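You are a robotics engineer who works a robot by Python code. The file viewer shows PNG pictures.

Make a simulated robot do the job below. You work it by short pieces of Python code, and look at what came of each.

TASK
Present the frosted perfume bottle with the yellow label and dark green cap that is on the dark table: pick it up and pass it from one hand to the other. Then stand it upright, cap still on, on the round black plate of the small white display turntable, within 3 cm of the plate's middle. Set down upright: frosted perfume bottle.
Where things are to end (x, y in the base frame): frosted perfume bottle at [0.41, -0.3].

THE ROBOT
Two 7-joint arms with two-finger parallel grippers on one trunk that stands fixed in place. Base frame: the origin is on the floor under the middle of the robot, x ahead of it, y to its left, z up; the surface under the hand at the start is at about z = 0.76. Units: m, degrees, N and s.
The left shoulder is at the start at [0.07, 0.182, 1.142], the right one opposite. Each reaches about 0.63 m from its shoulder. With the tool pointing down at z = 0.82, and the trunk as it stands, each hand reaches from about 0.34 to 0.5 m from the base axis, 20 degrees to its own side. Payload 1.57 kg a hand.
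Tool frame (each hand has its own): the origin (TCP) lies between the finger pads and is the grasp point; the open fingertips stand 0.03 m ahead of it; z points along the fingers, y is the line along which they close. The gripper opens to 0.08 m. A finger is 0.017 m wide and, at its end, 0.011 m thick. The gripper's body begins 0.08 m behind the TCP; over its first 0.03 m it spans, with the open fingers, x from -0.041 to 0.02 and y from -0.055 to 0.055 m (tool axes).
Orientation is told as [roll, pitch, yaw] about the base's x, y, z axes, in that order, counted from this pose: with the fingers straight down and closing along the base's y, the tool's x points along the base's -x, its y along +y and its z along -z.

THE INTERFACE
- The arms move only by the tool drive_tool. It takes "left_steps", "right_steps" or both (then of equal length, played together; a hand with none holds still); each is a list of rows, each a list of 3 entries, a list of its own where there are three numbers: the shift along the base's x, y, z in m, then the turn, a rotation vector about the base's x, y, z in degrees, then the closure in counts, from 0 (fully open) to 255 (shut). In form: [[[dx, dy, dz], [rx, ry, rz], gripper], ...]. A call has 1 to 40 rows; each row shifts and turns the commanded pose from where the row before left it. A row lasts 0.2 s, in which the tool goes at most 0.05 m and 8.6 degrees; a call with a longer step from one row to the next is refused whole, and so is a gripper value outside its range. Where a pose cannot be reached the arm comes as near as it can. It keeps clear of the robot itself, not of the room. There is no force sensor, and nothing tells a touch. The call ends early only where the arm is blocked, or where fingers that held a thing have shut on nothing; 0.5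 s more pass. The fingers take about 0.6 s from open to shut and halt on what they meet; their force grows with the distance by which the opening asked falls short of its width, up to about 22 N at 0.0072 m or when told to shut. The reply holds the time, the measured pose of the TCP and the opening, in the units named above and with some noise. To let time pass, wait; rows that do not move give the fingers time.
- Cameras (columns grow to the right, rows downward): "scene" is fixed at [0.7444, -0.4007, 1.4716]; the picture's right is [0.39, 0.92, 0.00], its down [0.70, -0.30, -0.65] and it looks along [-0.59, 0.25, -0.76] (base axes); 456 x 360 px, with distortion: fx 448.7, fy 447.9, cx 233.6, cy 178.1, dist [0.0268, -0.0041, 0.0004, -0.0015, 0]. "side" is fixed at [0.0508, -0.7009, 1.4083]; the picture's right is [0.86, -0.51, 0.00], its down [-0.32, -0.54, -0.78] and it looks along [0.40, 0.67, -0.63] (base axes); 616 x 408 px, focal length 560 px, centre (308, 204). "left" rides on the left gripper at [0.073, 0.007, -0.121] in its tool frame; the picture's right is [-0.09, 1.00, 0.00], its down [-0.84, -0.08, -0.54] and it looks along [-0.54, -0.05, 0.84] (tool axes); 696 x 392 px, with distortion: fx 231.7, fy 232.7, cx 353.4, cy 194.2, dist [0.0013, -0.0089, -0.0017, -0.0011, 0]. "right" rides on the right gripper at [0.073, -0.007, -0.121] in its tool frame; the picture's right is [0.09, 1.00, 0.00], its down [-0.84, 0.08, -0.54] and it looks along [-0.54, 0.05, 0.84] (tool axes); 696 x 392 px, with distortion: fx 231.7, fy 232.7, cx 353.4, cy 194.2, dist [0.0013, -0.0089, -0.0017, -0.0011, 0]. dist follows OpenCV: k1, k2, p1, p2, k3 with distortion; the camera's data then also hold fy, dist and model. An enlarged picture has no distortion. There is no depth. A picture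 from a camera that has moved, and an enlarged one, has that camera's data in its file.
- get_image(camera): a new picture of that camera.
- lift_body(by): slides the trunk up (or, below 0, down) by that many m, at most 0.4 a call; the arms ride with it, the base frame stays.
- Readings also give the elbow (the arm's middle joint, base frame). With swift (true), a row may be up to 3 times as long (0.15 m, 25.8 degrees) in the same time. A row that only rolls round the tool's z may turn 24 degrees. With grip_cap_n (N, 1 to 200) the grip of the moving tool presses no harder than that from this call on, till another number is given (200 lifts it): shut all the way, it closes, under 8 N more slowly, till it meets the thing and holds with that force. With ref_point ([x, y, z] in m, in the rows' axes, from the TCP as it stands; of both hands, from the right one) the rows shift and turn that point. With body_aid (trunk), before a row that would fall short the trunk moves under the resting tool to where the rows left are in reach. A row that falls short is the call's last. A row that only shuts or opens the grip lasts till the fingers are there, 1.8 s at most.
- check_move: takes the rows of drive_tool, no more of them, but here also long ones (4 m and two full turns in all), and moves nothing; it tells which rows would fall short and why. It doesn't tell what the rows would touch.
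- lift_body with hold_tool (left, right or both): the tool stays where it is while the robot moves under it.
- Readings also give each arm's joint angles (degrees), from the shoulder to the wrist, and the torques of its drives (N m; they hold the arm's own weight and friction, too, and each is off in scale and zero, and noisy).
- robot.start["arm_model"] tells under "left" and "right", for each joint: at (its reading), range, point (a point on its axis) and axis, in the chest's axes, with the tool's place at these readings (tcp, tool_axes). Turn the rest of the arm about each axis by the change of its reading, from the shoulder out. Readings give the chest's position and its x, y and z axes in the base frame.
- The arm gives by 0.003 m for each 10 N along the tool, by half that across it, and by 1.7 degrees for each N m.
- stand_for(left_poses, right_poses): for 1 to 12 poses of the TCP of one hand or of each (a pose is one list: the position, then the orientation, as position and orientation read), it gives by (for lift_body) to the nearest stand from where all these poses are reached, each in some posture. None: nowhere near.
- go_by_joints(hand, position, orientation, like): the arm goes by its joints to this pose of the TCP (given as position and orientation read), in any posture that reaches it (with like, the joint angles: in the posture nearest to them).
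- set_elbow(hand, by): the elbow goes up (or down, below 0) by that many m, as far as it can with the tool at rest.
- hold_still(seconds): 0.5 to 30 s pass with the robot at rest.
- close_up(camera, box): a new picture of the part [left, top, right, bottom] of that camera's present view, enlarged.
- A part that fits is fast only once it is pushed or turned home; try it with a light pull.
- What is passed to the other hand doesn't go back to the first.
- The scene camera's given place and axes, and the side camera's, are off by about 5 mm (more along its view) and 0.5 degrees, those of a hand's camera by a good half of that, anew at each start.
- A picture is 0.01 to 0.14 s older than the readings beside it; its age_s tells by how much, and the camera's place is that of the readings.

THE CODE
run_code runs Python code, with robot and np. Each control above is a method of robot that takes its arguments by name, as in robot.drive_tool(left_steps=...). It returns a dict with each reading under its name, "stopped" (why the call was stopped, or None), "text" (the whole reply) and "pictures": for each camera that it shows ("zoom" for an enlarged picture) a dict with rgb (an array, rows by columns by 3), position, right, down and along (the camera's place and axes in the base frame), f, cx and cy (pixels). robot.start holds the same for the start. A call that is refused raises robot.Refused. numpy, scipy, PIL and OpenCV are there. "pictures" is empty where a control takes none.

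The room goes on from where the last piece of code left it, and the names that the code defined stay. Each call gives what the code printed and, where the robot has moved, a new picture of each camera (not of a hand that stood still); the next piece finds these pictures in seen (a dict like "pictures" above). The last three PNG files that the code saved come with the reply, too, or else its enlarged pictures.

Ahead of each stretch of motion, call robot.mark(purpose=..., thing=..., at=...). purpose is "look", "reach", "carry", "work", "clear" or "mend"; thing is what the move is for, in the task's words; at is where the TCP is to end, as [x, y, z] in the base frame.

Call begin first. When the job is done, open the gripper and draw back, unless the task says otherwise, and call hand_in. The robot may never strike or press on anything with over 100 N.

Request:
begin()

```text
The code runs in /workdir/runs/start0.
time_s: 0.0
left_position: [0.2756, -0.0428, 1.0465]
left_orientation: [0.2, 0.1, 0.1]
left_gripper_width: 0.0799
left_joint angles: [110.0, -0.1, -80.2, 92.8, -69.4, 98.2, -83.8]
left_joint torques: [5.57, 0.7, 3.1, -0.93, 0.02, 0.05, -0.03]
left_elbow: [0.272, 0.1605, 1.2214]
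right_position: [0.2875, -0.3528, 0.9908]
right_orientation: [-0.1, 0.0, 0.1]
right_gripper_width: 0.0804
right_joint angles: [37.7, 86.8, -19.8, 109.1, 93.4, -107.7, 21.0]
right_joint torques: [1.78, 2.31, 3.35, 0.23, -0.01, 0.03, -0.01]
right_elbow: [0.0997, -0.3992, 1.1377]
trunk travel left (down, up): [-0.779, 0.161]
chest position: [0.0017, -0.0035, 1.1425]
chest axes: [[1.0, 0.0004, -0.002], [-0.0004, 1.0, 0.0021], [0.002, -0.0021, 1.0]]
at 0 s; pictures: scene, right, left, side
```

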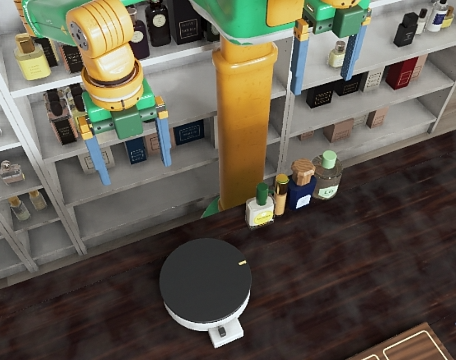

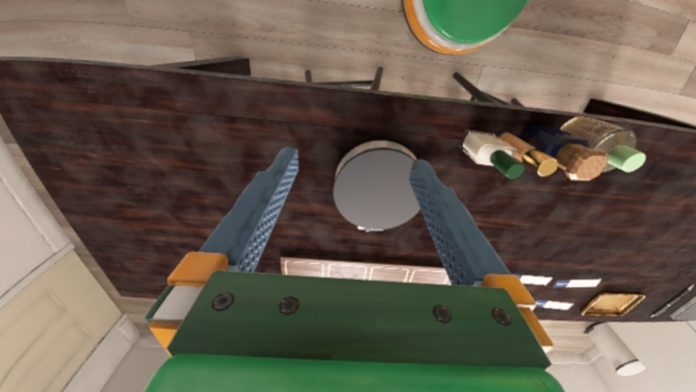

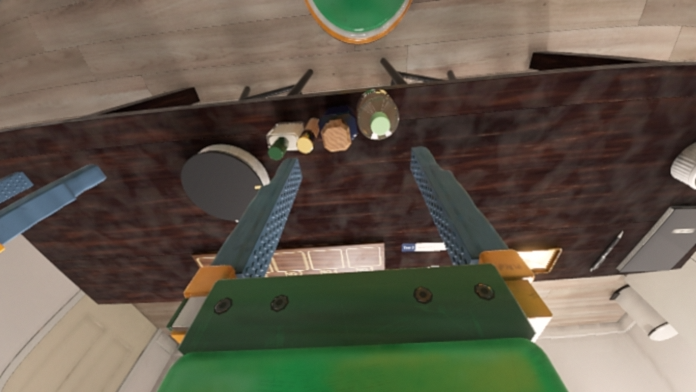

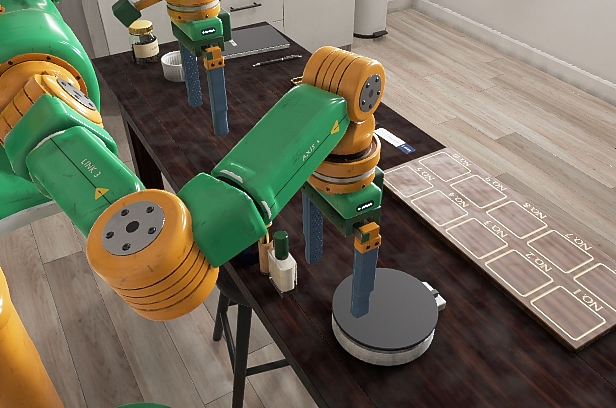

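```python
import json
print({k:(v if k!='pictures' else list(v)) for k,v in robot.start.items() if k not in('text',)})
from PIL import Image
Z={}
def cu(name,cam,box):
    r=robot.close_up(camera=cam,box=box); p=r['pictures']['zoom']; Z[name]=p
    Image.fromarray(p['rgb']).save(name+'.png'); print(name,{k:(v if k!='rgb' else v.shape) for k,v in p.items()}); return p
cu('sc1','scene',[230,140,350,240]);cu('sd1','side',[240,210,330,310]);cu('r1','right',[450,105,570,195]);
```

```text
{'stopped': None, 'time_s': 0.0, 'left_position': [0.2756, -0.0428, 1.0465], 'left_orientation': [0.2, 0.1, 0.1], 'left_gripper_width': 0.0799, 'left_joint angles': [110.0, -0.1, -80.2, 92.8, -69.4, 98.2, -83.8], 'left_joint torques': [5.57, 0.7, 3.1, -0.93, 0.02, 0.05, -0.03], 'left_elbow': [0.272, 0.1605, 1.2214], 'right_position': [0.2875, -0.3528, 0.9908], 'right_orientation': [-0.1, 0.0, 0.1], 'right_gripper_width': 0.0804, 'right_joint angles': [37.7, 86.8, -19.8, 109.1, 93.4, -107.7, 21.0], 'right_joint torques': [1.78, 2.31, 3.35, 0.23, -0.01, 0.03, -0.01], 'right_elbow': [0.0997, -0.3992, 1.1377], 'trunk travel left (down, up)': [-0.779, 0.161], 'chest position': [0.0017, -0.0035, 1.1425], 'chest axes': [[1.0, 0.0004, -0.002], [-0.0004, 1.0, 0.0021], [0.002, -0.0021, 1.0]], 'pictures': ['scene', 'right', 'left', 'side'], 'arm_model': {'left': {'at': [110.01, -0.14, -80.17, 92.77, -69.38, 98.16, -83.8], 'range': [[-66.0, 170.0], [-23.0, 147.0], [-147.0, 147.0], [2.0, 144.0], [-164.0, 164.0], [-115.0, 115.0], [-172.0, 172.0]], 'point': [[0.0677, 0.1321, -0.0003], [0.0677, 0.1844, -0.0004], [0.1292, 0.1843, 0.0221], [0.2714, 0.162, 0.0783], [0.2855, 0.0974, 0.0955], [0.2709, -0.0375, 0.1154], [0.2711, -0.0376, 0.0604]], 'axis': [[0.0, -1.0, 0.0021], [-0.344, 0.0019, 0.939], [-0.939, 0.0017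, -0.344], [0.3386, -0.1727, -0.925], [0.1062, 0.9838, -0.1448], [0.9943, -0.1069, 0.0031], [-0.0028, 0.0031, 1.0]], 'slides': [False, False, False, False, False, False, False], 'tcp': [0.2715, -0.0381, -0.0946], 'tool_axes': [[-1.0, -0.0011, -0.0028], [-0.0011, 1.0, -0.0031], [0.0028, -0.0031, -1.0]]}, 'right': {'at': [37.72, 86.84, -19.85, 109.06, 93.45, -107.72, 21.02], 'range': [[-66.0, 170.0], [-23.0, 147.0], [-147.0, 147.0], [2.0, 144.0], [-164.0, 164.0], [-115.0, 115.0], [-172.0, 172.0]], 'point': [[0.0677, -0.1274, 0.0002], [0.0677, -0.1797, 0.0003], [0.0699, -0.2451, -0.0024], [0.0964, -0.3973, -0.0018], [0.1613, -0.3961, 0.0193], [0.283, -0.3489, 0.0612], [0.2832, -0.3491, 0.0062]], 'axis': [[0.0, -1.0, 0.0021], [-0.7898, -0.0013, -0.6134], [0.0338, -0.9986, -0.0415], [-0.3079, -0.0499, 0.9501], [0.8877, 0.3443, 0.3058], [0.3603, -0.9328, 0.0045], [0.003, -0.0037, -1.0]], 'slides': [False, False, False, False, False, False, False], 'tcp': [0.2836, -0.3497, -0.1488], 'tool_axes': [[-1.0, -0.0017, -0.003], [-0.0017, 1.0, -0.0037], [0.003, -0.0037, -1.0]]}}}
sc1 {'position': array([ 0.7444, -0.4007,  1.4716]), 'right': array([0.3926, 0.9197, 0.    ]), 'down': array([ 0.7029, -0.3   , -0.645 ]), 'along': array([-0.5932,  0.2532, -0.7642]), 'f': 1612.5, 'cx': 25.4, 'cy': 137.0, 'age_s': 0.058, 'rgb': (360, 456, 3)}
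sd1 {'position': array([ 0.0508, -0.7009,  1.4083]), 'right': array([ 0.8605, -0.5095,  0.    ]), 'down': array([-0.3205, -0.5412, -0.7774]), 'along': array([ 0.3961,  0.669 , -0.629 ]), 'f': 2286.8, 'cx': 401.8, 'cy': -24.5, 'age_s': 0.084, 'rgb': (408, 616, 3)}
r1 {'position': array([ 0.215 , -0.3613,  1.1106]), 'right': array([-9.440e-02,  9.956e-01,  4.000e-04]), 'down': array([0.8369, 0.0792, 0.5417]), 'along': array([ 0.5392,  0.0514, -0.8406]), 'f': 998.7, 'cx': -332.1, 'cy': 384.5, 'age_s': 0.025, 'rgb': (390, 696, 3)}
at 0 s; pictures: sc1.png, sd1.png, r1.png
```

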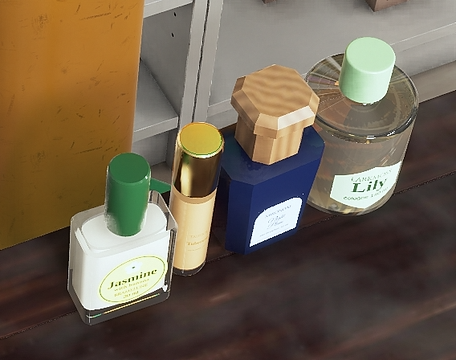

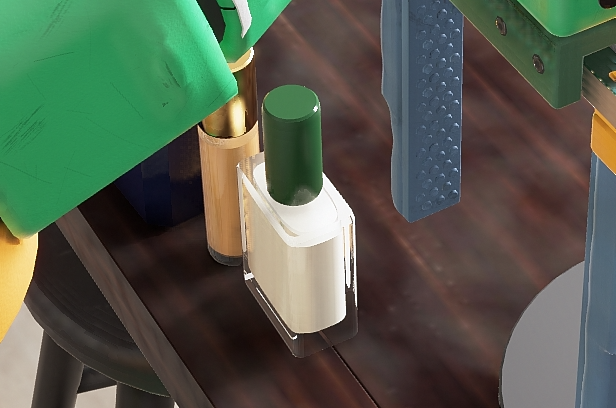

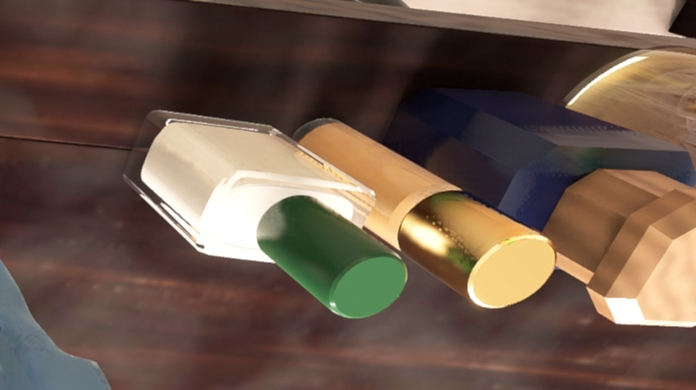

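```python
cu('l1','left',[255,105,345,175]);cu('sc2','scene',[150,225,270,355]);cu('sd2','side',[320,255,460,375]);
```

```text
l1 {'position': array([ 0.203 , -0.0365,  1.1659]), 'right': array([9.020e-02, 9.959e-01, 9.000e-04]), 'down': array([ 0.8381, -0.0764,  0.5402]), 'along': array([ 0.5381, -0.048 , -0.8415]), 'f': 1297.4, 'cx': 646.4, 'cy': 496.0, 'age_s': 0.041, 'rgb': (390, 696, 3)}
sc2 {'position': array([ 0.7444, -0.4007,  1.4716]), 'right': array([0.3926, 0.9197, 0.    ]), 'down': array([ 0.7029, -0.3   , -0.645 ]), 'along': array([-0.5932,  0.2532, -0.7642]), 'f': 1245.8, 'cx': 293.2, 'cy': -130.4, 'age_s': 0.058, 'rgb': (360, 456, 3)}
sd2 {'position': array([ 0.0508, -0.7009,  1.4083]), 'right': array([ 0.8605, -0.5095,  0.    ]), 'down': array([-0.3205, -0.5412, -0.7774]), 'along': array([ 0.3961,  0.669 , -0.629 ]), 'f': 1905.7, 'cx': 29.2, 'cy': -173.4, 'age_s': 0.084, 'rgb': (408, 616, 3)}
at 0 s; pictures: l1.png, sc2.png, sd2.png
```

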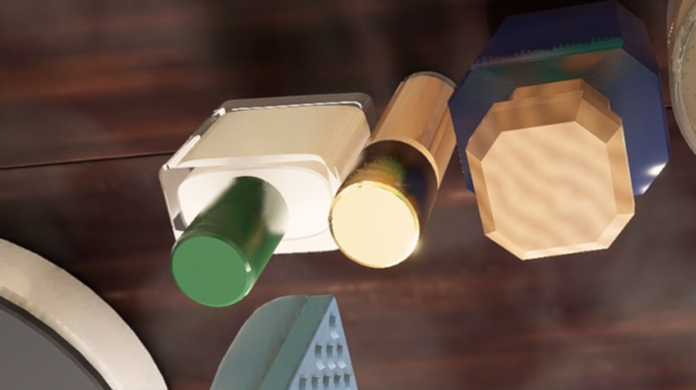

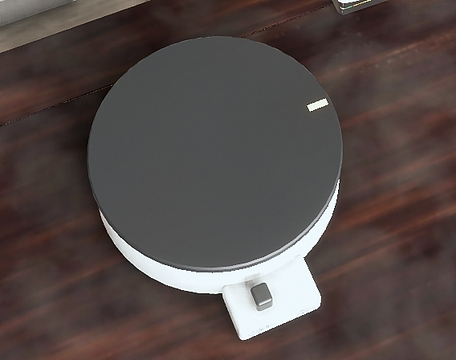

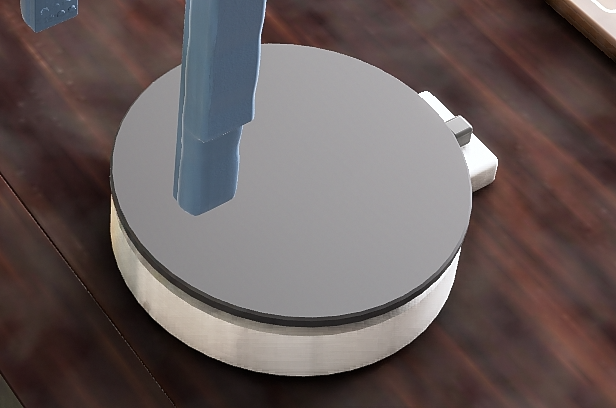

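```python
cu('sc3','scene',[235,170,305,232]);cu('r2','right',[320,130,440,245]);cu('l2','left',[170,135,280,230]);
```

```text
sc3 {'position': array([ 0.7444, -0.4007,  1.4716]), 'right': array([0.3926, 0.9197, 0.    ]), 'down': array([ 0.7029, -0.3   , -0.645 ]), 'along': array([-0.5932,  0.2532, -0.7642]), 'f': 2598.6, 'cx': 17.2, 'cy': 46.9, 'age_s': 0.058, 'rgb': (360, 456, 3)}
r2 {'position': array([ 0.215 , -0.3613,  1.1106]), 'right': array([-9.440e-02,  9.956e-01,  4.000e-04]), 'down': array([0.8369, 0.0792, 0.5417]), 'along': array([ 0.5392,  0.0514, -0.8406]), 'f': 787.5, 'cx': 257.3, 'cy': 217.0, 'age_s': 0.025, 'rgb': (390, 696, 3)}
l2 {'position': array([ 0.203 , -0.0365,  1.1659]), 'right': array([9.020e-02, 9.959e-01, 9.000e-04]), 'down': array([ 0.8381, -0.0764,  0.5402]), 'along': array([ 0.5381, -0.048 , -0.8415]), 'f': 952.8, 'cx': 875.7, 'cy': 241.7, 'age_s': 0.041, 'rgb': (390, 696, 3)}
at 0 s; pictures: sc3.png, r2.png, l2.png
```

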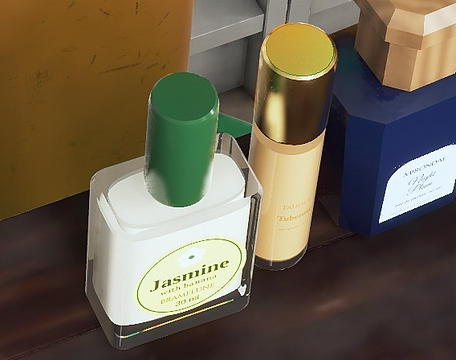

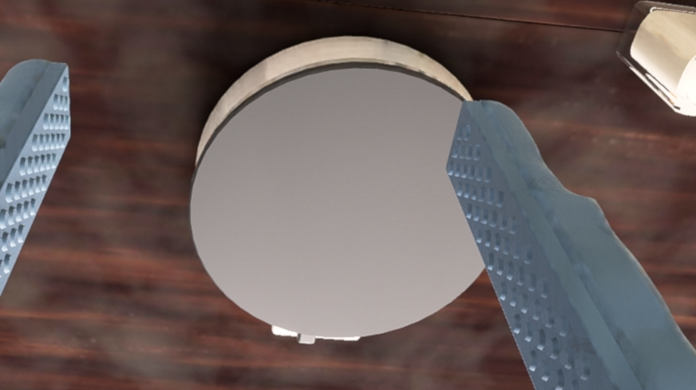

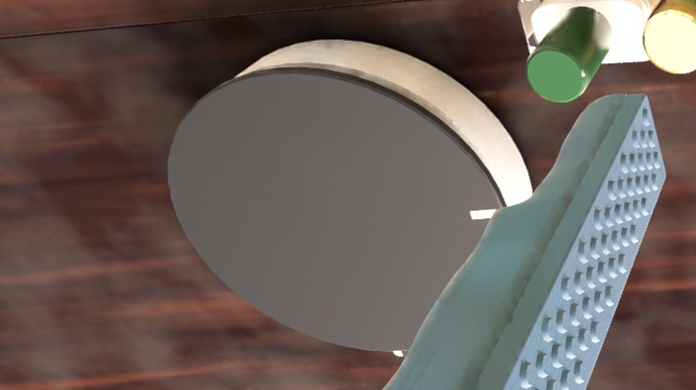

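```python
def ray(p,u,v):
    d=np.array(p['along'])+np.array(p['right'])*(u-p['cx'])/p['f']+np.array(p['down'])*(v-p['cy'])/p['f']
    return np.array(p['position']),d/np.linalg.norm(d)
def tri(obs):
    A=np.zeros((3,3));b=np.zeros(3);R=[]
    for n,u,v in obs:
        o,d=ray(Z[n],u,v);M=np.eye(3)-np.outer(d,d);A+=M;b+=M@o;R.append((o,M))
    x=np.linalg.solve(A,b);return x.round(4),[round(float(np.linalg.norm(M@(x-o))),4) for o,M in R]
def onz(n,u,v,z):
    o,d=ray(Z[n],u,v);return (o+d*(z-o[2])/d[2]).round(4)
def proj(p,X):
    d=np.array(X)-p['position'];return np.array([p['cx']+p['f']*(d@p['right'])/(d@p['along']),p['cy']+p['f']*(d@p['down'])/(d@p['along'])])
print('cap top',tri([('sc3',184,96),('sd1',291,101),('r1',370,286),('l1',210,270)]))
print('cap top hands',tri([('r1',370,286),('l1',210,270)]))
print('tube top',tri([('sc3',300,50),('r1',512,271),('l1',374,223)]))
print('tube top hands',tri([('r1',512,271),('l1',374,223)]))
print('mark',tri([('sc2',317,105),('l2',483,214)]))
# plate
from scipy.optimize import least_squares
pts={'sc2':[(88,155),(215,36),(343,150),(215,267),(120,76),(310,72),(305,232),(120,232)],
'sd2':[(112,165),(290,44),(471,190),(310,317),(150,85),(400,77),(430,277),(160,266)],
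'r2':[(191,215),(360,68),(335,337),(230,130),(440,88),(230,300),(430,313)],
'l2':[(168,165),(290,72),(400,350),(200,95),(440,131),(230,274)]}
for keys in [list(pts),['r2','l2'],['sc2','sd2']]:
    def res(x):
        out=[]
        for n in keys:
            for u,v in pts[n]:
                o,d=ray(Z[n],u,v);q=o+d*(x[2]-o[2])/d[2];out.append(np.hypot(q[0]-x[0],q[1]-x[1])-x[3])
        return out
    s=least_squares(res,[.41,-.3,.8,.08]);print(keys,s.x,np.std(s.fun))
for z in [.75,.76]:
  print(z,'sc',[onz('sc3',u,v,z) for u,v in [(119,349),(249,304),(86,290)]],'sd',[onz('sd1',u,v,z) for u,v in [(300,358),(357,334),(246,285)]],'r',[onz('r1',u,v,z) for u,v in [(153,110),(123,178),(275,126)]],'l',[onz('l1',u,v,z) for u,v in [(222,100),(372,93)]])
```

```text
cap top (array([ 0.3194, -0.1606,  0.8672]), [0.0061, 0.0054, 0.002, 0.0057])
cap top hands (array([ 0.3214, -0.1562,  0.8636]), [0.0014, 0.0014])
tube top (array([ 0.3117, -0.1175,  0.8634]), [0.0048, 0.0035, 0.0046])
tube top hands (array([ 0.3152, -0.1143,  0.8581]), [0.0017, 0.0017])
mark (array([ 0.404, -0.235,  0.8  ]), [0.0044, 0.0044])
['sc2', 'sd2', 'r2', 'l2'] [ 0.40722517 -0.30145926  0.80057668  0.0737308 ] 0.004587258331701714
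['r2', 'l2'] [ 0.41153949 -0.29778264  0.79459094  0.07483668] 0.0030559189661176953
['sc2', 'sd2'] [ 0.4062485  -0.30742248  0.80775986  0.07395745] 0.0017020134093408768
0.75 sc [array([ 0.3178, -0.182 ,  0.75  ]), array([ 0.3186, -0.1344,  0.75  ]), array([ 0.2919, -0.1824,  0.75  ])] sd [array([ 0.3146, -0.1795,  0.75  ]), array([ 0.3392, -0.18  ,  0.75  ]), array([ 0.3145, -0.1356,  0.75  ])] r [array([ 0.311 , -0.1742,  0.75  ]), array([ 0.3373, -0.1763,  0.75  ]), array([ 0.3125, -0.1274,  0.75  ])] l [array([ 0.3074, -0.1813,  0.75  ]), array([ 0.3096, -0.1333,  0.75  ])]
0.76 sc [array([ 0.3237, -0.185 ,  0.76  ]), array([ 0.3245, -0.1381,  0.76  ]), array([ 0.2982, -0.1854,  0.76  ])] sd [array([ 0.3106, -0.1874,  0.76  ]), array([ 0.3349, -0.1879,  0.76  ]), array([ 0.3105, -0.1442,  0.76  ])] r [array([ 0.3083, -0.1794,  0.76  ]), array([ 0.334 , -0.1814,  0.76  ]), array([ 0.3098, -0.1339,  0.76  ])] l [array([ 0.3049, -0.1778,  0.76  ]), array([ 0.307, -0.131,  0.76 ])]
at 0 s; pictures: none, as the robot has not moved
```

```python
cu('scR','scene',[40,30,200,195]);cu('sdR','side',[270,130,420,330]);cu('sdL','side',[100,0,270,145]);
print('blue cap top',tri([('sc1',276,88),('l1',548,183)]), 'lily', )
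```

```text
scR {'position': array([ 0.7444, -0.4007,  1.4716]), 'right': array([0.3926, 0.9197, 0.    ]), 'down': array([ 0.7029, -0.3   , -0.645 ]), 'along': array([-0.5932,  0.2532, -0.7642]), 'f': 978.7, 'cx': 474.0, 'cy': 322.7, 'age_s': 0.058, 'rgb': (360, 456, 3)}
sdR {'position': array([ 0.0508, -0.7009,  1.4083]), 'right': array([ 0.8605, -0.5095,  0.    ]), 'down': array([-0.3205, -0.5412, -0.7774]), 'along': array([ 0.3961,  0.669 , -0.629 ]), 'f': 1143.4, 'cx': 232.5, 'cy': 151.0, 'age_s': 0.084, 'rgb': (408, 616, 3)}
sdL {'position': array([ 0.0508, -0.7009,  1.4083]), 'right': array([ 0.8605, -0.5095,  0.    ]), 'down': array([-0.3205, -0.5412, -0.7774]), 'along': array([ 0.3961,  0.669 , -0.629 ]), 'f': 1577.1, 'cx': 654.1, 'cy': 574.0, 'age_s': 0.084, 'rgb': (408, 616, 3)}
blue cap top (array([ 0.3005, -0.0713,  0.8723]), [0.0036, 0.0036]) lily
at 0 s; pictures: scR.png, sdR.png, sdL.png
```

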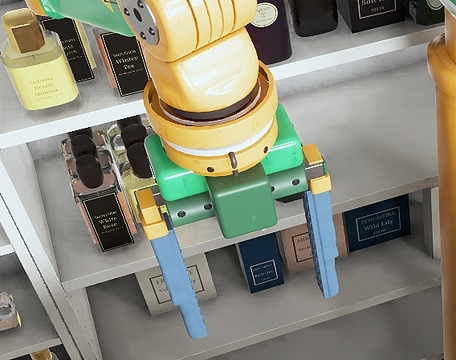

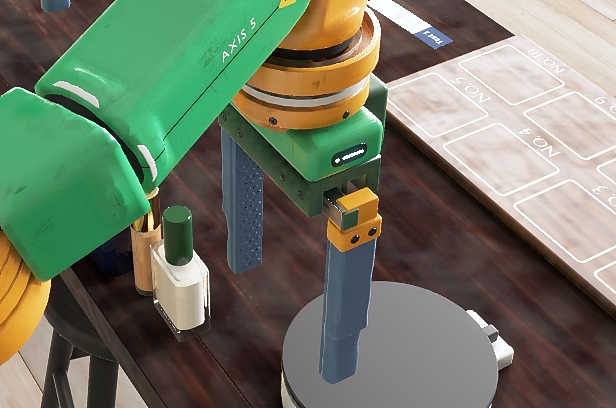

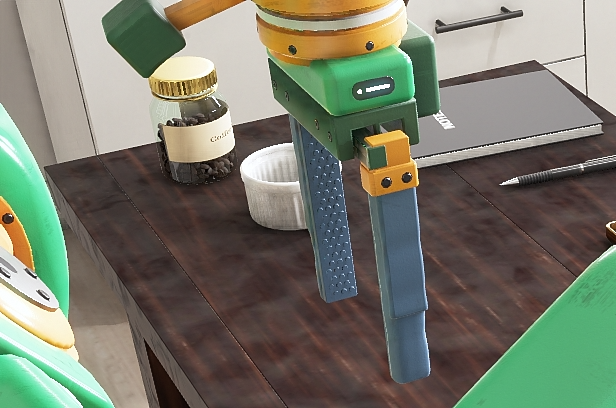

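```python
from scipy.spatial.transform import Rotation as Rot
R0=np.diag([-1.,1,-1])
def Rof(o): return Rot.from_euler('xyz',o,degrees=True).as_matrix()@R0
def oof(R): return Rot.from_matrix(R@R0.T).as_euler('xyz',degrees=True)
S=robot.start
def tp(h,q,st=S): return np.array(st[h+'_position'])+Rof(st[h+'_orientation'])@np.array(q)
known=[('sd1','right',(.0085,.04,.03),410,222),('sd1','right',(-.0085,.04,.03),460,203),('sdL','left',(.0085,.04,.03),327,303),('sdL','left',(-.0085,.04,.03),357,294),
('scR','right',(-.0085,.04,.03),325,298),('scR','right',(-.0085,-.04,.03),206,335),
('r2','right',(.0085,-.04,.03),67,63),('r2','right',(-.0085,-.04,.03),70,135),('r2','right',(.0085,.04,.03),464,101),('r2','right',(-.0085,.04,.03),447,168),
('l2','left',(.0085,-.04,.03),645,94),('l2','left',(-.0085,-.04,.03),666,172)]
for n,h,q,u,v in known: print(n,proj(Z[n],tp(h,q)).round(1),(u,v))
cu('scL','scene',[275,20,375,105]);cu('l3','left',[280,125,440,205]);cu('r3','right',[455,120,535,185])
```

```text
sd1 [396.7 210.2] (410, 222)
sd1 [449.2 188.2] (460, 203)
sdL [319.2 292.4] (327, 303)
sdL [350.6 284.1] (357, 294)
scR [336.6 305.3] (325, 298)
scR [223.  340.4] (206, 335)
r2 [71.1 68.3] (67, 63)
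r2 [ 73.9 143.1] (70, 135)
r2 [460.9 101.8] (464, 101)
r2 [442.8 173. ] (447, 168)
l2 [639.1 103.9] (645, 94)
l2 [660.4 190.2] (666, 172)
scL {'position': array([ 0.7444, -0.4007,  1.4716]), 'right': array([0.3926, 0.9197, 0.    ]), 'down': array([ 0.7029, -0.3   , -0.645 ]), 'along': array([-0.5932,  0.2532, -0.7642]), 'f': 1902.5, 'cx': -159.1, 'cy': 669.5, 'age_s': 0.058, 'rgb': (360, 456, 3)}
l3 {'position': array([ 0.203 , -0.0365,  1.1659]), 'right': array([9.020e-02, 9.959e-01, 9.000e-04]), 'down': array([ 0.8381, -0.0764,  0.5402]), 'along': array([ 0.5381, -0.048 , -0.8415]), 'f': 1007.7, 'cx': 318.6, 'cy': 320.7, 'age_s': 0.041, 'rgb': (390, 696, 3)}
r3 {'position': array([ 0.215 , -0.3613,  1.1106]), 'right': array([-9.440e-02,  9.956e-01,  4.000e-04]), 'down': array([0.8369, 0.0792, 0.5417]), 'along': array([ 0.5392,  0.0514, -0.8406]), 'f': 1388.3, 'cx': -503.7, 'cy': 442.7, 'age_s': 0.025, 'rgb': (390, 696, 3)}
at 0 s; pictures: scL.png, l3.png, r3.png
```

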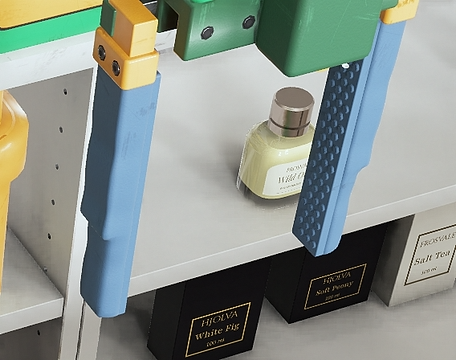

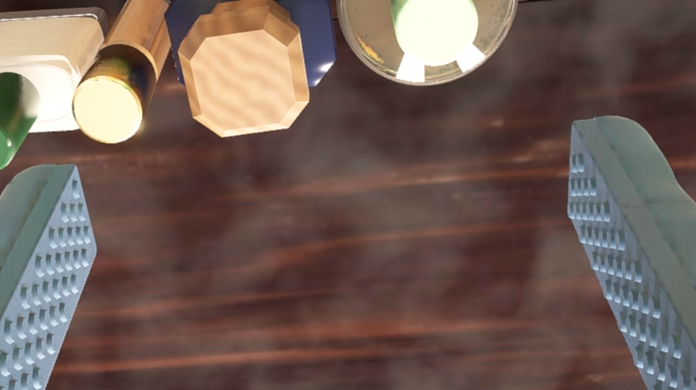

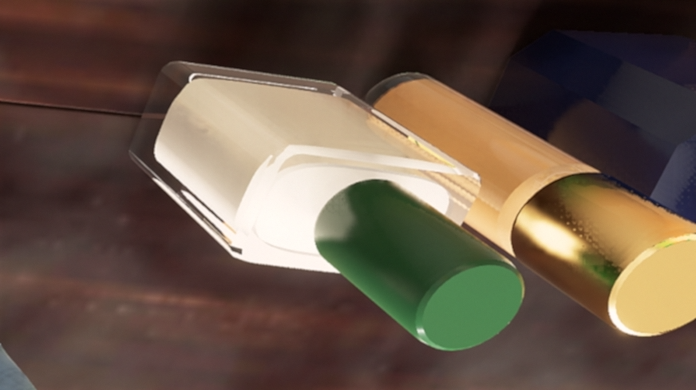

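```python
known+= [('scL','left',(-.0085,-.04,.03),124,312),('scL','left',(-.0085,.04,.03),315,256),('scL','left',(.0085,.04,.03),294,244),
('l3','left',(.0085,.04,.03),573,121),('l3','left',(-.0085,.04,.03),568,215)]
camof=lambda n:'scene' if n.startswith('sc') else 'side' if n.startswith('sd') else 'right' if n[0]=='r' else 'left'
cams=['scene','side','right','left']
def corr(p,c):
    B=np.array([p['right'],p['down'],p['along']]).T
    B2=B@Rot.from_rotvec(c[3:]).as_matrix()
    q=dict(p);q['position']=np.array(p['position'])+B@c[:3];q['right'],q['down'],q['along']=B2.T;return q
feat=[[('sc3',184,96),('sd1',291,101),('r3',473,308),('l1',209,270)],[('sc3',300,50),('r1',513,272),('l1',374,223)],[('sc2',317,105),('l2',483,214)],[('sc1',276,88),('l1',548,185)]]
def perp(p,u,v,X):
    d=np.array(X)-p['position'];return (proj(p,X)-[u,v])*(d@p['along'])/p['f']
def res(x):
    C={c:x[6*i:6*i+6] for i,c in enumerate(cams)};P={n:corr(Z[n],C[camof(n)]) for n in Z};out=[]
    for c in cams:
        k=1 if c in('scene','side') else .55
        out+=list(C[c][:3]/(k*np.array([.004,.004,.007])))+list(C[c][3:]/(k*np.radians(.4)))
    for n,h,q,u,v in known: out+=list(perp(P[n],u,v,tp(h,q))/.0012)
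    for i,f in enumerate(feat):
        for n,u,v in f: out+=list(perp(P[n],u,v,x[28+3*i:31+3*i])/.0006)
    pl=x[24:28]
    for n in pts:
        for u,v in pts[n]:
            o,d=ray(P[n],u,v);q=o+d*(pl[2]-o[2])/d[2];out.append((np.hypot(q[0]-pl[0],q[1]-pl[1])-pl[3])/.001)
    return np.array(out)
x0=np.r_[np.zeros(24),.41,-.3,.8,.075,np.concatenate([tri(f)[0] for f in feat])]
s=least_squares(res,x0,loss='soft_l1');x=s.x
np.set_printoptions(suppress=True,precision=4,linewidth=160)
CC={c:x[6*i:6*i+6] for i,c in enumerate(cams)}
print(CC,x[24:28],x[28:].reshape(-1,3),np.std(s.fun))
Zr=dict(Z);Z={n:corr(Zr[n],CC[camof(n)]) for n in Zr}
for z in [.755,.76]:
  print(z,'sc',[onz('sc3',u,v,z) for u,v in [(119,349),(249,304),(86,290)]],'sd',[onz('sd1',u,v,z) for u,v in [(300,358),(357,334),(246,285)]],'r',[onz('r3',u,v,z) for u,v in [(168,62),(129,155)]],'l',[onz('l1',u,v,z) for u,v in [(222,100),(372,93)]])
import cv2
def overlay(p,c,yaw,w,t,hb,ht,rc,Rb=None):
    im=p['rgb'].copy();R=Rot.from_euler('z',yaw,degrees=True).as_matrix() if Rb is None else Rb
    f=lambda q:tuple(int(round(a)) for a in proj(p,np.array(c)+R@np.array(q)))
    cs=[(-t/2,-w/2),(t/2,-w/2),(t/2,w/2),(-t/2,w/2)]
    for i in range(4):
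        for z in(0,hb): cv2.line(im,f((*cs[i],z)),f((*cs[i-1],z)),(255,0,0),1)
        cv2.line(im,f((*cs[i],0)),f((*cs[i],hb)),(255,0,0),1)
    for z in(hb,ht):
        for a in np.linspace(0,6.28,30): cv2.circle(im,f((rc*np.cos(a),rc*np.sin(a),z)),1,(0,255,255),-1)
    return im
ct=x[28:31]
ims=[cv2.resize(overlay(Z[n],[ct[0],ct[1],.758],0,.05,.028,.067,ct[2]-.758,.0098),None,fx=1,fy=1) for n in['sc3','sd1','r3','l1']]
def grid(ims,name):
    G=np.zeros((820,1400,3),np.uint8)
    for i,m in enumerate(ims): G[410*(i//2):410*(i//2)+m.shape[0],700*(i%2):700*(i%2)+m.shape[1]]=m
    Image.fromarray(G).save(name)
grid(ims,'ov.png')
```

```text
{'scene': array([ 0.002 ,  0.0006,  0.0093, -0.0061,  0.0081, -0.0001]), 'side': array([-0.0001, -0.001 ,  0.001 ,  0.0044, -0.0049,  0.0035]), 'right': array([-0.0002,  0.0006,  0.0002,  0.    ,  0.0033, -0.002 ]), 'left': array([-0.0004,  0.0016, -0.0018, -0.006 , -0.0027, -0.003 ])} [ 0.4094 -0.2986  0.8026  0.0738] [[ 0.3217 -0.1578  0.8675]
 [ 0.3156 -0.1158  0.8618]
 [ 0.4095 -0.2336  0.8032]
 [ 0.3067 -0.0705  0.8701]] 0.9127026826566521
0.755 sc [array([ 0.3292, -0.1781,  0.755 ]), array([ 0.3301, -0.1314,  0.755 ]), array([ 0.304 , -0.1784,  0.755 ])] sd [array([ 0.3118, -0.175 ,  0.755 ]), array([ 0.3363, -0.1755,  0.755 ]), array([ 0.3117, -0.131 ,  0.755 ])] r [array([ 0.31  , -0.1764,  0.755 ]), array([ 0.3356, -0.1778,  0.755 ])] l [array([ 0.3099, -0.183 ,  0.755 ]), array([ 0.3119, -0.1351,  0.755 ])]
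0.76 sc [array([ 0.3321, -0.1796,  0.76  ]), array([ 0.333 , -0.1333,  0.76  ]), array([ 0.307 , -0.1799,  0.76  ])] sd [array([ 0.3098, -0.179 ,  0.76  ]), array([ 0.3341, -0.1795,  0.76  ]), array([ 0.3097, -0.1354,  0.76  ])] r [array([ 0.3087, -0.179 ,  0.76  ]), array([ 0.3339, -0.1803,  0.76  ])] l [array([ 0.3086, -0.1812,  0.76  ]), array([ 0.3106, -0.1339,  0.76  ])]
at 0 s; pictures: ov.png
```

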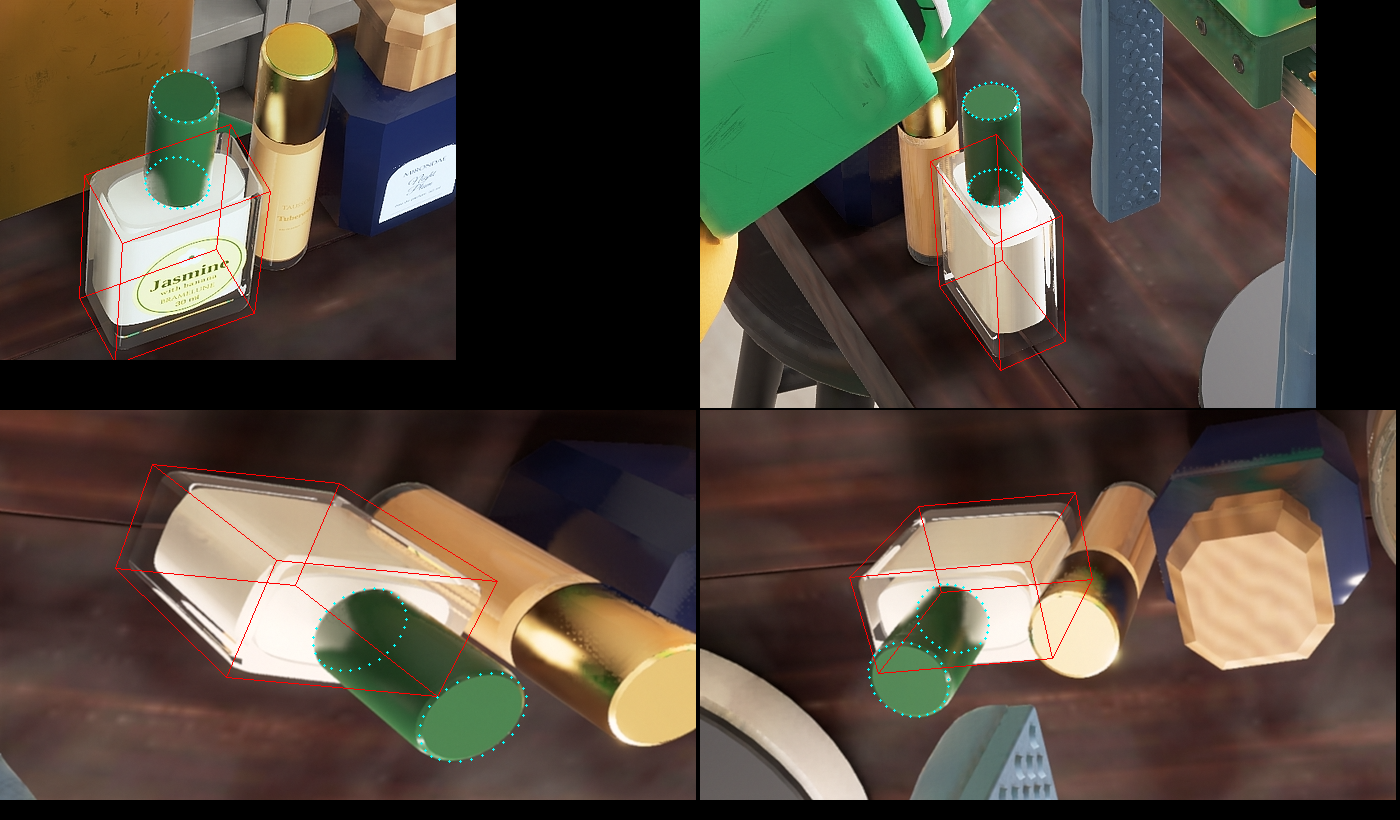

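```python
AM=S['arm_model']
def fk(h,q,st=S):
    m=AM[h];R=np.eye(3);t=np.zeros(3);P=[]
    for i in range(7):
        a=np.array(m['axis'][i]);p=np.array(m['point'][i]);P.append(R@p+t)
        Ri=Rot.from_rotvec(a/np.linalg.norm(a)*np.radians(q[i]-m['at'][i])).as_matrix()
        t=R@(p-Ri@p)+t;R=R@Ri
    C=np.array(st['chest axes']).T;c=np.array(st['chest position'])
    return C@(R@m['tcp']+t)+c,C@R@np.array(m['tool_axes']).T,[C@p+c for p in P]
def ik(h,p,R,q0,st=S):
    rg=np.array(AM[h]['range'])
    def r(q):
        a,b,_=fk(h,q,st);return np.r_[(a-p)*1000,Rot.from_matrix(b@R.T).as_rotvec()*200,(q-q0)*.003]
    s=least_squares(r,np.clip(q0,rg[:,0]+3,rg[:,1]-3),bounds=(rg[:,0]+2,rg[:,1]-2));return s.x,np.linalg.norm(s.fun[:6])
Rx=lambda a:Rot.from_euler('x',a,degrees=True).as_matrix()
Ry=lambda a:Rot.from_euler('y',a,degrees=True).as_matrix()
Rz=lambda a:Rot.from_euler('z',a,degrees=True).as_matrix()
B0=np.array([.3217,-.1578,.762])
qL=np.array(S['left_joint angles']);qR=np.array(S['right_joint angles'])
for yaw in(90,-90):
  for tilt in(0,8,12,15,20):
    R=Rz(-1)@Rx(-tilt)@Rz(yaw)@R0;q,e=ik('left',B0+[0,0,.056],R,qL);print(yaw,tilt,R[:,2],q.round(),round(e,1))
print('handover')
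for H,az in [((.36,-.10,.90),30),((.38,-.14,.90),20),((.38,-.08,.90),40),((.36,-.14,.9),35),((.38,-.12,.93),30)]:
    Rb=Rz(az);H=np.array(H)
    q,e=ik('left',H+[0,0,.056],Rb@Rx(-15)@Rz(90)@R0,qL);print(H,az,'L',q.round(),round(e,1),fk('left',q)[2][3])
    for dn in(25,30):
        RR=Rb@Ry(-(90-dn))@R0;q,e=ik('right',H+Rb@[-.008,0,.036],RR,qR);print('   R',dn,q.round(),round(e,1),fk('right',q)[2][3],fk('right',q)[2][5])
for az in(0,15,30):
    Rb=Rz(az);RR=Rb@Ry(-62)@R0;q,e=ik('right',np.array([.41,-.3,.802])+Rb@[-.008,0,.036],RR,qR);print('place',az,q.round(),round(e,1),fk('right',q)[2][3],fk('right',q)[2][5])
print('table edge',[onz('sd1',u,v,.762) for u,v in[(75,208),(225,400)]])
```

```text
90 0 [ 0.  0. -1.] [  65.  -21.  -90.   56. -116.   77.  -13.] 35.0
90 8 [-0.0024 -0.1392 -0.9903] [  65.  -21.  -90.   54. -113.   72.  -15.] 16.4
90 12 [-0.0036 -0.2079 -0.9781] [  64.  -21.  -90.   52. -111.   70.  -17.] 7.3
90 15 [-0.0045 -0.2588 -0.9659] [  64.  -21.  -90.   51. -110.   68.  -19.] 0.7
90 20 [-0.006  -0.342  -0.9397] [  70.  -16. -100.   58.  -99.   57.  -16.] 0.0
-90 0 [ 0.  0. -1.] [  79.  -21. -111.   69. -103.   64. -170.] 51.3
-90 8 [-0.0024 -0.1392 -0.9903] [  83.  -21. -116.   70.  -97.   54. -170.] 38.6
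-90 12 [-0.0036 -0.2079 -0.9781] [  86.  -21. -120.   71.  -94.   47. -170.] 33.5
-90 15 [-0.0045 -0.2588 -0.9659] [  88.  -21. -124.   72.  -91.   41. -170.] 30.3
-90 20 [-0.006  -0.342  -0.9397] [  89.  -19. -127.   74.  -90.   33. -170.] 25.7
handover
[ 0.36 -0.1   0.9 ] 30 L [ 95.  -4. -92.  79. -90.  75.  24.] 0.0 [0.2849 0.1442 1.1613]
   R 25 [ 14.  70. -56. 142. -14. -39.  70.] 10.1 [ 0.1037 -0.3815  1.0547] [ 0.1949 -0.2047  1.0153]
   R 30 [ 30.  71. -67. 142.  -2. -41.  67.] 15.4 [ 0.1221 -0.3832  1.0688] [ 0.208  -0.2037  1.0295]
[ 0.38 -0.14  0.9 ] 20 L [ 96. -18. -95.  51. -81.  73.  -1.] 0.0 [0.269  0.0917 1.1612]
   R 25 [  9.  71. -49. 142. -15. -46.  75.] 6.2 [ 0.0978 -0.3836  1.0574] [ 0.1974 -0.2112  1.0191]
   R 30 [ 26.  73. -62. 142.  -3. -48.  73.] 10.8 [ 0.1155 -0.3862  1.0729] [ 0.2098 -0.2111  1.0334]
[ 0.38 -0.08  0.9 ] 40 L [ 94.  -1. -91.  79. -93.  76.  31.] 0.0 [0.2868 0.156  1.1589]
   R 25 [ -5.  46. -19. 136.  36. -41.   7.] 0.0 [ 0.076  -0.3355  0.9844] [ 0.2281 -0.2074  1.0248]
   R 30 [  2.  49. -23. 138.  36. -49.  13.] 0.0 [ 0.0961 -0.3424  0.9936] [ 0.2345 -0.202   1.041 ]
[ 0.36 -0.14  0.9 ] 35 L [ 97. -16. -95.  64. -87.  73.  26.] 0.0 [0.2716 0.099  1.1662]
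   R 25 [-28.  41.   8. 140.  53. -41. -13.] 0.0 [ 0.0128 -0.3293  0.9886] [ 0.1975 -0.2537  1.0248]
   R 30 [-23.  45.   7. 142.  50. -48.  -4.] 0.0 [ 0.0293 -0.3392  0.9932] [ 0.2045 -0.2489  1.041 ]
[ 0.38 -0.12  0.93] 30 L [102. -12. -94.  62. -81.  75.  14.] 0.0 [0.2743 0.1141 1.1835]
   R 25 [ 31.  78. -61. 142.   0. -33.  70.] 9.8 [ 0.1108 -0.3932  1.0938] [ 0.2169 -0.2263  1.0488]
   R 30 [ 44.  78. -68. 142.  18. -37.  60.] 11.8 [ 0.121  -0.3924  1.1006] [ 0.2275 -0.2232  1.0665]
place 0 [-23.  27.  11. 110.  31. -28.  -1.] 0.0 [ 0.0152 -0.2867  0.9565] [ 0.2166 -0.3     0.9366]
place 15 [-23.  63. -11.  99.  65.  -1.  -8.] 0.0 [ 0.0508 -0.3766  1.0402] [ 0.2232 -0.35    0.9366]
place 30 [ 22.  78. -68.  84.  27.  25.  40.] 0.0 [ 0.1026 -0.392   1.0833] [ 0.2425 -0.3967  0.9366]
table edge [array([ 0.2695, -0.0643,  0.762 ]), array([ 0.2756, -0.1845,  0.762 ])]
at 0 s; pictures: none, as the robot has not moved
```

```python
from scipy.spatial import cKDTree
def boxpts(lo,hi,d=.003):
    g=[np.linspace(a,b,max(2,int((b-a)/d)+1)) for a,b in zip(lo,hi)];return np.stack(np.meshgrid(*g),-1).reshape(-1,3)
def hand(w):
    P={}
    P['fing']=np.vstack([boxpts((-.0085,w/2,0),(.0085,w/2+.011,.03)),boxpts((-.0105,w/2,-.07),(.0105,w/2+.015,0)),boxpts((-.012,w/2,-.1),(.012,w/2+.02,-.07))])
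    P['fing']=np.vstack([P['fing'],P['fing']*[1,-1,1]])
    P['body']=np.vstack([boxpts((-.041,-.055,-.135),(.02,.055,-.08)),boxpts((-.042,-.042,-.25),(.042,.042,-.135),.005)])
    P['cam']=boxpts((.05,-.03,-.16),(.11,.03,-.105))
    return P
def clear(pL,RL,wL,pR,RR,wR):
    A=hand(wL);B=hand(wR);return {a+'-'+b:round(float(cKDTree(A[a]@RL.T+pL).query(B[b]@RR.T+pR)[0].min()),3) for a in A for b in B if b!='cam'}
TILT=18
for dn in(22,26,30):
  for off in(-.008,-.012):
    print(dn,off,clear(np.array([0,.002,.058]),Rx(-TILT)@Rz(90)@R0,.05,np.array([off,0,.034]),Ry(dn-90)@R0,.048))
for H,az in [((.42,-.08,.89),40),((.43,-.08,.89),35),((.42,-.10,.89),35)]:
    Rb=Rz(az);H=np.array(H)
    for up in (0,.1):
        RL=Rb@Rx(-TILT)@Rz(90)@R0
        q,e=ik('left',H+[0,0,.058]-up*RL[:,2],RL,qL);print(H,az,'L',q.round(),round(e,1))
    for back in(.075,.012):
        RR=Rb@Ry(26-90)@R0;q,e=ik('right',H+Rb@[-back,0,.034],RR,qR);print('   R',back,q.round(),round(e,1),fk('right',q)[2][3],fk('right',q)[2][5])
from scipy.spatial.transform import Slerp
def rows_from(p0,Ra,poses):
    out=[];p=np.array(p0);R=Ra
    for q,Q,g in poses:
        out.append([(np.array(q)-p).tolist(),Rot.from_matrix(Q@R.T).as_rotvec(degrees=True).tolist(),int(round(g))]);p=np.array(q);R=Q
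    return out
def bez(P,t):
    P=[np.array(a,float) for a in P]
    while len(P)>1:P=[a*(1-t)+b*t for a,b in zip(P,P[1:])]
    return P[0]
ease=lambda t:.5*t+.5*(3*t*t-2*t**3)
def seg(P,Ra,Rb_,g0,g1,n,r0=0,r1=1):
    sl=Slerp([0,1],Rot.from_matrix([Ra,Rb_]));o=[]
    for i in range(1,n+1):
        t=ease(i/n);o.append((bez(P,t),sl(np.clip((t-r0)/(r1-r0),0,1)).as_matrix(),g0+(g1-g0)*t))
    return o
RLg=Rz(-1)@Rx(-TILT)@Rz(90)@R0;pLg=B0+[0,.002,.058]
pL0=np.array(S['left_position']);RL0=Rof(S['left_orientation'])
pre=pLg+[0,.008,.10]
a1=seg([pL0,pre+[0,.02,.07],pre],RL0,RLg,0,40,14);a2=seg([pre,pLg+[0,0,.04],pLg],RLg,RLg,40,40,6)
print(robot.check_move(left_steps=rows_from(pL0,RL0,a1+a2))['text'])
```

```text
22 -0.008 {'fing-fing': 0.009, 'fing-body': 0.027, 'body-fing': 0.056, 'body-body': 0.025, 'cam-fing': 0.109, 'cam-body': 0.08}
22 -0.012 {'fing-fing': 0.009, 'fing-body': 0.031, 'body-fing': 0.057, 'body-body': 0.027, 'cam-fing': 0.111, 'cam-body': 0.082}
26 -0.008 {'fing-fing': 0.009, 'fing-body': 0.022, 'body-fing': 0.05, 'body-body': 0.019, 'cam-fing': 0.104, 'cam-body': 0.075}
26 -0.012 {'fing-fing': 0.009, 'fing-body': 0.026, 'body-fing': 0.052, 'body-body': 0.021, 'cam-fing': 0.106, 'cam-body': 0.076}
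30 -0.008 {'fing-fing': 0.008, 'fing-body': 0.016, 'body-fing': 0.045, 'body-body': 0.014, 'cam-fing': 0.098, 'cam-body': 0.069}
30 -0.012 {'fing-fing': 0.009, 'fing-body': 0.019, 'body-fing': 0.047, 'body-body': 0.016, 'cam-fing': 0.1, 'cam-body': 0.071}
[ 0.42 -0.08  0.89] 40 L [ 92.  -2. -92.  67. -93.  72.  21.] 0.0
[ 0.42 -0.08  0.89] 40 L [110.   5. -91.  76. -78.  79.  22.] 0.0
   R 0.075 [-20.  50.  -3. 134.  54. -35. -10.] 0.0 [ 0.0427 -0.3508  1.0031] [ 0.2179 -0.2495  1.0161]
   R 0.012 [  6.  45. -25. 125.  42. -40.   3.] 0.0 [ 0.1072 -0.3309  0.9844] [ 0.2662 -0.209   1.0161]
[ 0.43 -0.08  0.89] 35 L [ 93.  -3. -94.  61. -89.  70.  10.] 0.0
[ 0.43 -0.08  0.89] 35 L [109.   4. -91.  70. -76.  79.  12.] 0.0
   R 0.075 [-18.  45.  -7. 137.  40. -39.   1.] 0.0 [ 0.0431 -0.3369  0.9878] [ 0.2139 -0.2312  1.0161]
   R 0.012 [  7.  41. -26. 125.  31. -43.  11.] 0.0 [ 0.1101 -0.3184  0.9742] [ 0.2656 -0.1951  1.0161]
[ 0.42 -0.1   0.89] 35 L [ 93.  -8. -94.  59. -89.  70.  12.] 0.0
[ 0.42 -0.1   0.89] 35 L [109.  -0. -91.  69. -76.  79.  15.] 0.0
   R 0.075 [-26.  44.   4. 137.  50. -38.  -9.] 0.0 [ 0.0212 -0.336   0.9923] [ 0.2039 -0.2512  1.0161]
   R 0.012 [  1.  45. -20. 127.  36. -41.   8.] 0.0 [ 0.093  -0.3317  0.9824] [ 0.2555 -0.2151  1.0161]
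every row is in reach
at 0 s; pictures: scene, side
```

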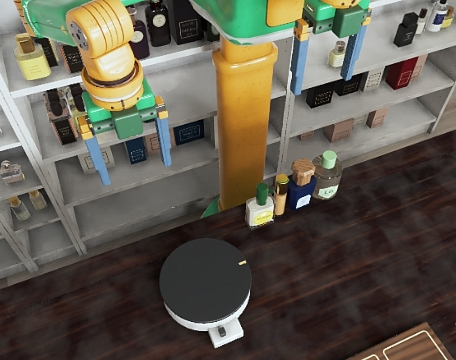

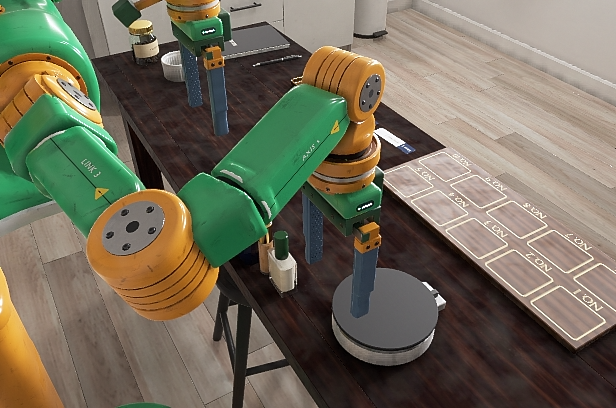

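```python
robot.mark(purpose='reach',thing='frosted perfume bottle',at=pLg.tolist())
r=robot.drive_tool(left_steps=rows_from(pL0,RL0,a1));print(r['text'])
def cuc(name,cam,box):
    p=robot.close_up(camera=cam,box=box)['pictures']['zoom'];Zr[name]=p;Z[name]=corr(p,CC[cam]);return Z[name]
def around(name,cam,X,half):
    p=robot.get_image(camera=cam)['pictures'][cam];u,v=proj({k:np.array(p[k]) for k in('position','right','down','along','f','cx','cy')},X);h,w=p['rgb'].shape[:2]
    return cuc(name,cam,[int(max(0,u-half*w/h)),int(max(0,v-half)),int(min(w,u+half*w/h)),int(min(h,v+half))])
p=around('l4','left',B0+[0,0,.07],70)
Image.fromarray(overlay(p,B0,-1,.049,.027,.063,.1055,.0098)).save('ov.png')
```

```text
time_s: 3.8
left_position: [0.3211, -0.1461, 0.9199]
left_orientation: [-0.1, 18.0, 89.1]
left_gripper_width: 0.0687
left_joint angles: [92.1, -11.1, -98.3, 74.2, -83.7, 64.2, -6.5]
left_joint torques: [6.53, 0.2, 3.47, -0.21, 0.01, -0.25, -0.04]
left_elbow: [0.277, 0.1183, 1.1441]
right_position: [0.2876, -0.3529, 0.991]
right_orientation: [0.0, 0.0, 0.1]
right_gripper_width: 0.0804
right_joint angles: [37.9, 86.5, -19.7, 109.0, 93.4, -108.1, 21.1]
right_joint torques: [1.74, 2.15, 3.37, 0.29, 0.01, 0.02, -0.01]
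right_elbow: [0.0986, -0.3988, 1.1391]
left joints allow a turn about the tool's z of: [160.0, -180.0]
trunk travel left (down, up): [-0.779, 0.161]
chest position: [0.0019, -0.0039, 1.1425]
chest axes: [[1.0, 0.0, -0.0022], [0.0, 1.0, 0.0024], [0.0022, -0.0024, 1.0]]
at 4 s; pictures: scene, left, side, ov.png
```

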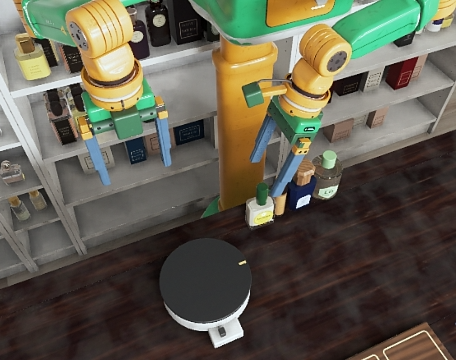

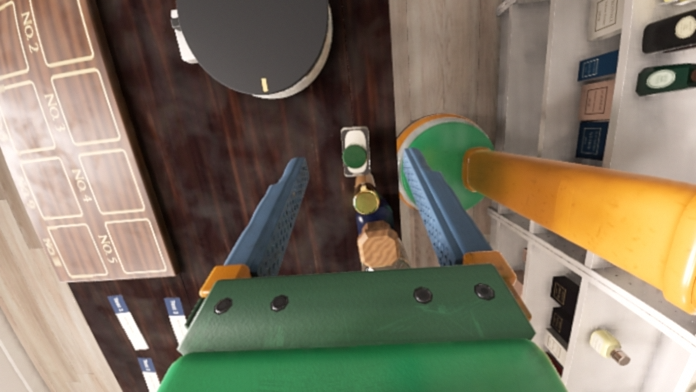

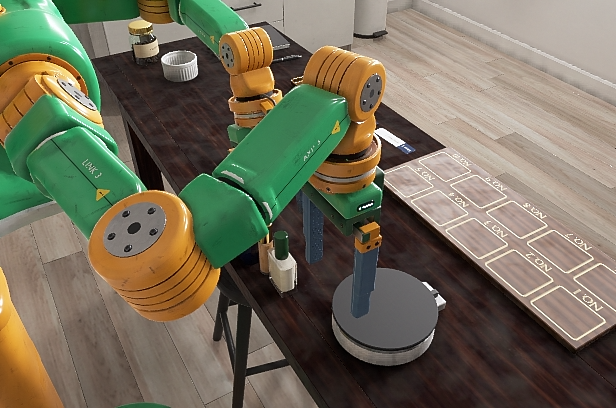

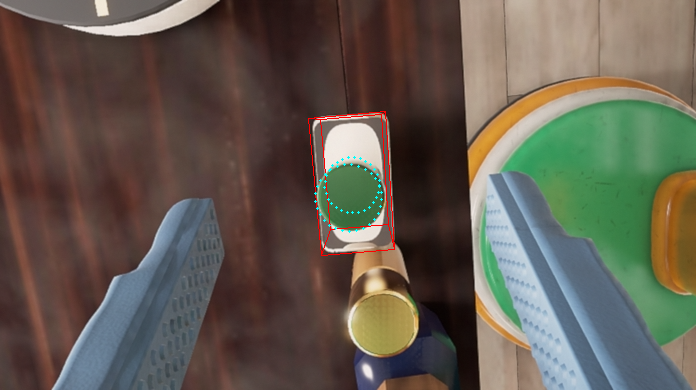

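```python
pm=np.array(r['left_position'])
a2=seg([pm,pLg+[0,0,.05],pLg],RLg,RLg,40,60,6)
r=robot.drive_tool(left_steps=rows_from(pm,RLg,a2));print(r['stopped'],r['left_position'],r['left_orientation'])
if r['stopped'] is None and np.linalg.norm(np.array(r['left_position'])-pLg)<.003:
    r=robot.drive_tool(left_steps=[[[0,0,0],[0,0,0],255]])
print(r['text'])
ims=[overlay(around(n,c,B0+[0,0,.06],hf),B0,-1,.049,.027,.063,.1055,.0098) for n,c,hf in[('sc5','scene',45),('sd5','side',55)]]
grid(ims,'ov.png')
```

```text
None [0.3239, -0.1576, 0.8186] [-0.2, 18.0, 89.0]
time_s: 5.5
left_position: [0.3239, -0.1576, 0.8186]
left_orientation: [-0.2, 18.0, 89.0]
left_gripper_width: 0.0631
left_joint angles: [75.7, -18.3, -108.0, 57.8, -90.5, 53.7, -13.9]
left_joint torques: [6.63, -1.32, 2.61, 0.33, -0.02, -0.28, -0.01]
left_elbow: [0.263, 0.0935, 1.0883]
right_position: [0.2875, -0.3529, 0.991]
right_orientation: [0.0, 0.0, 0.1]
right_gripper_width: 0.0804
right_joint angles: [37.9, 86.5, -19.7, 109.1, 93.3, -108.2, 21.2]
right_joint torques: [1.69, 1.84, 3.39, 0.0, -0.02, 0.07, -0.03]
right_elbow: [0.0986, -0.3988, 1.1391]
left joints allow a turn about the tool's z of: [150.0, -190.0]
trunk travel left (down, up): [-0.779, 0.161]
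chest position: [0.0019, -0.004, 1.1425]
chest axes: [[1.0, 0.0, -0.0021], [0.0, 1.0, 0.0025], [0.0021, -0.0025, 1.0]]
at 5 s; pictures: scene, left, side, ov.png
```

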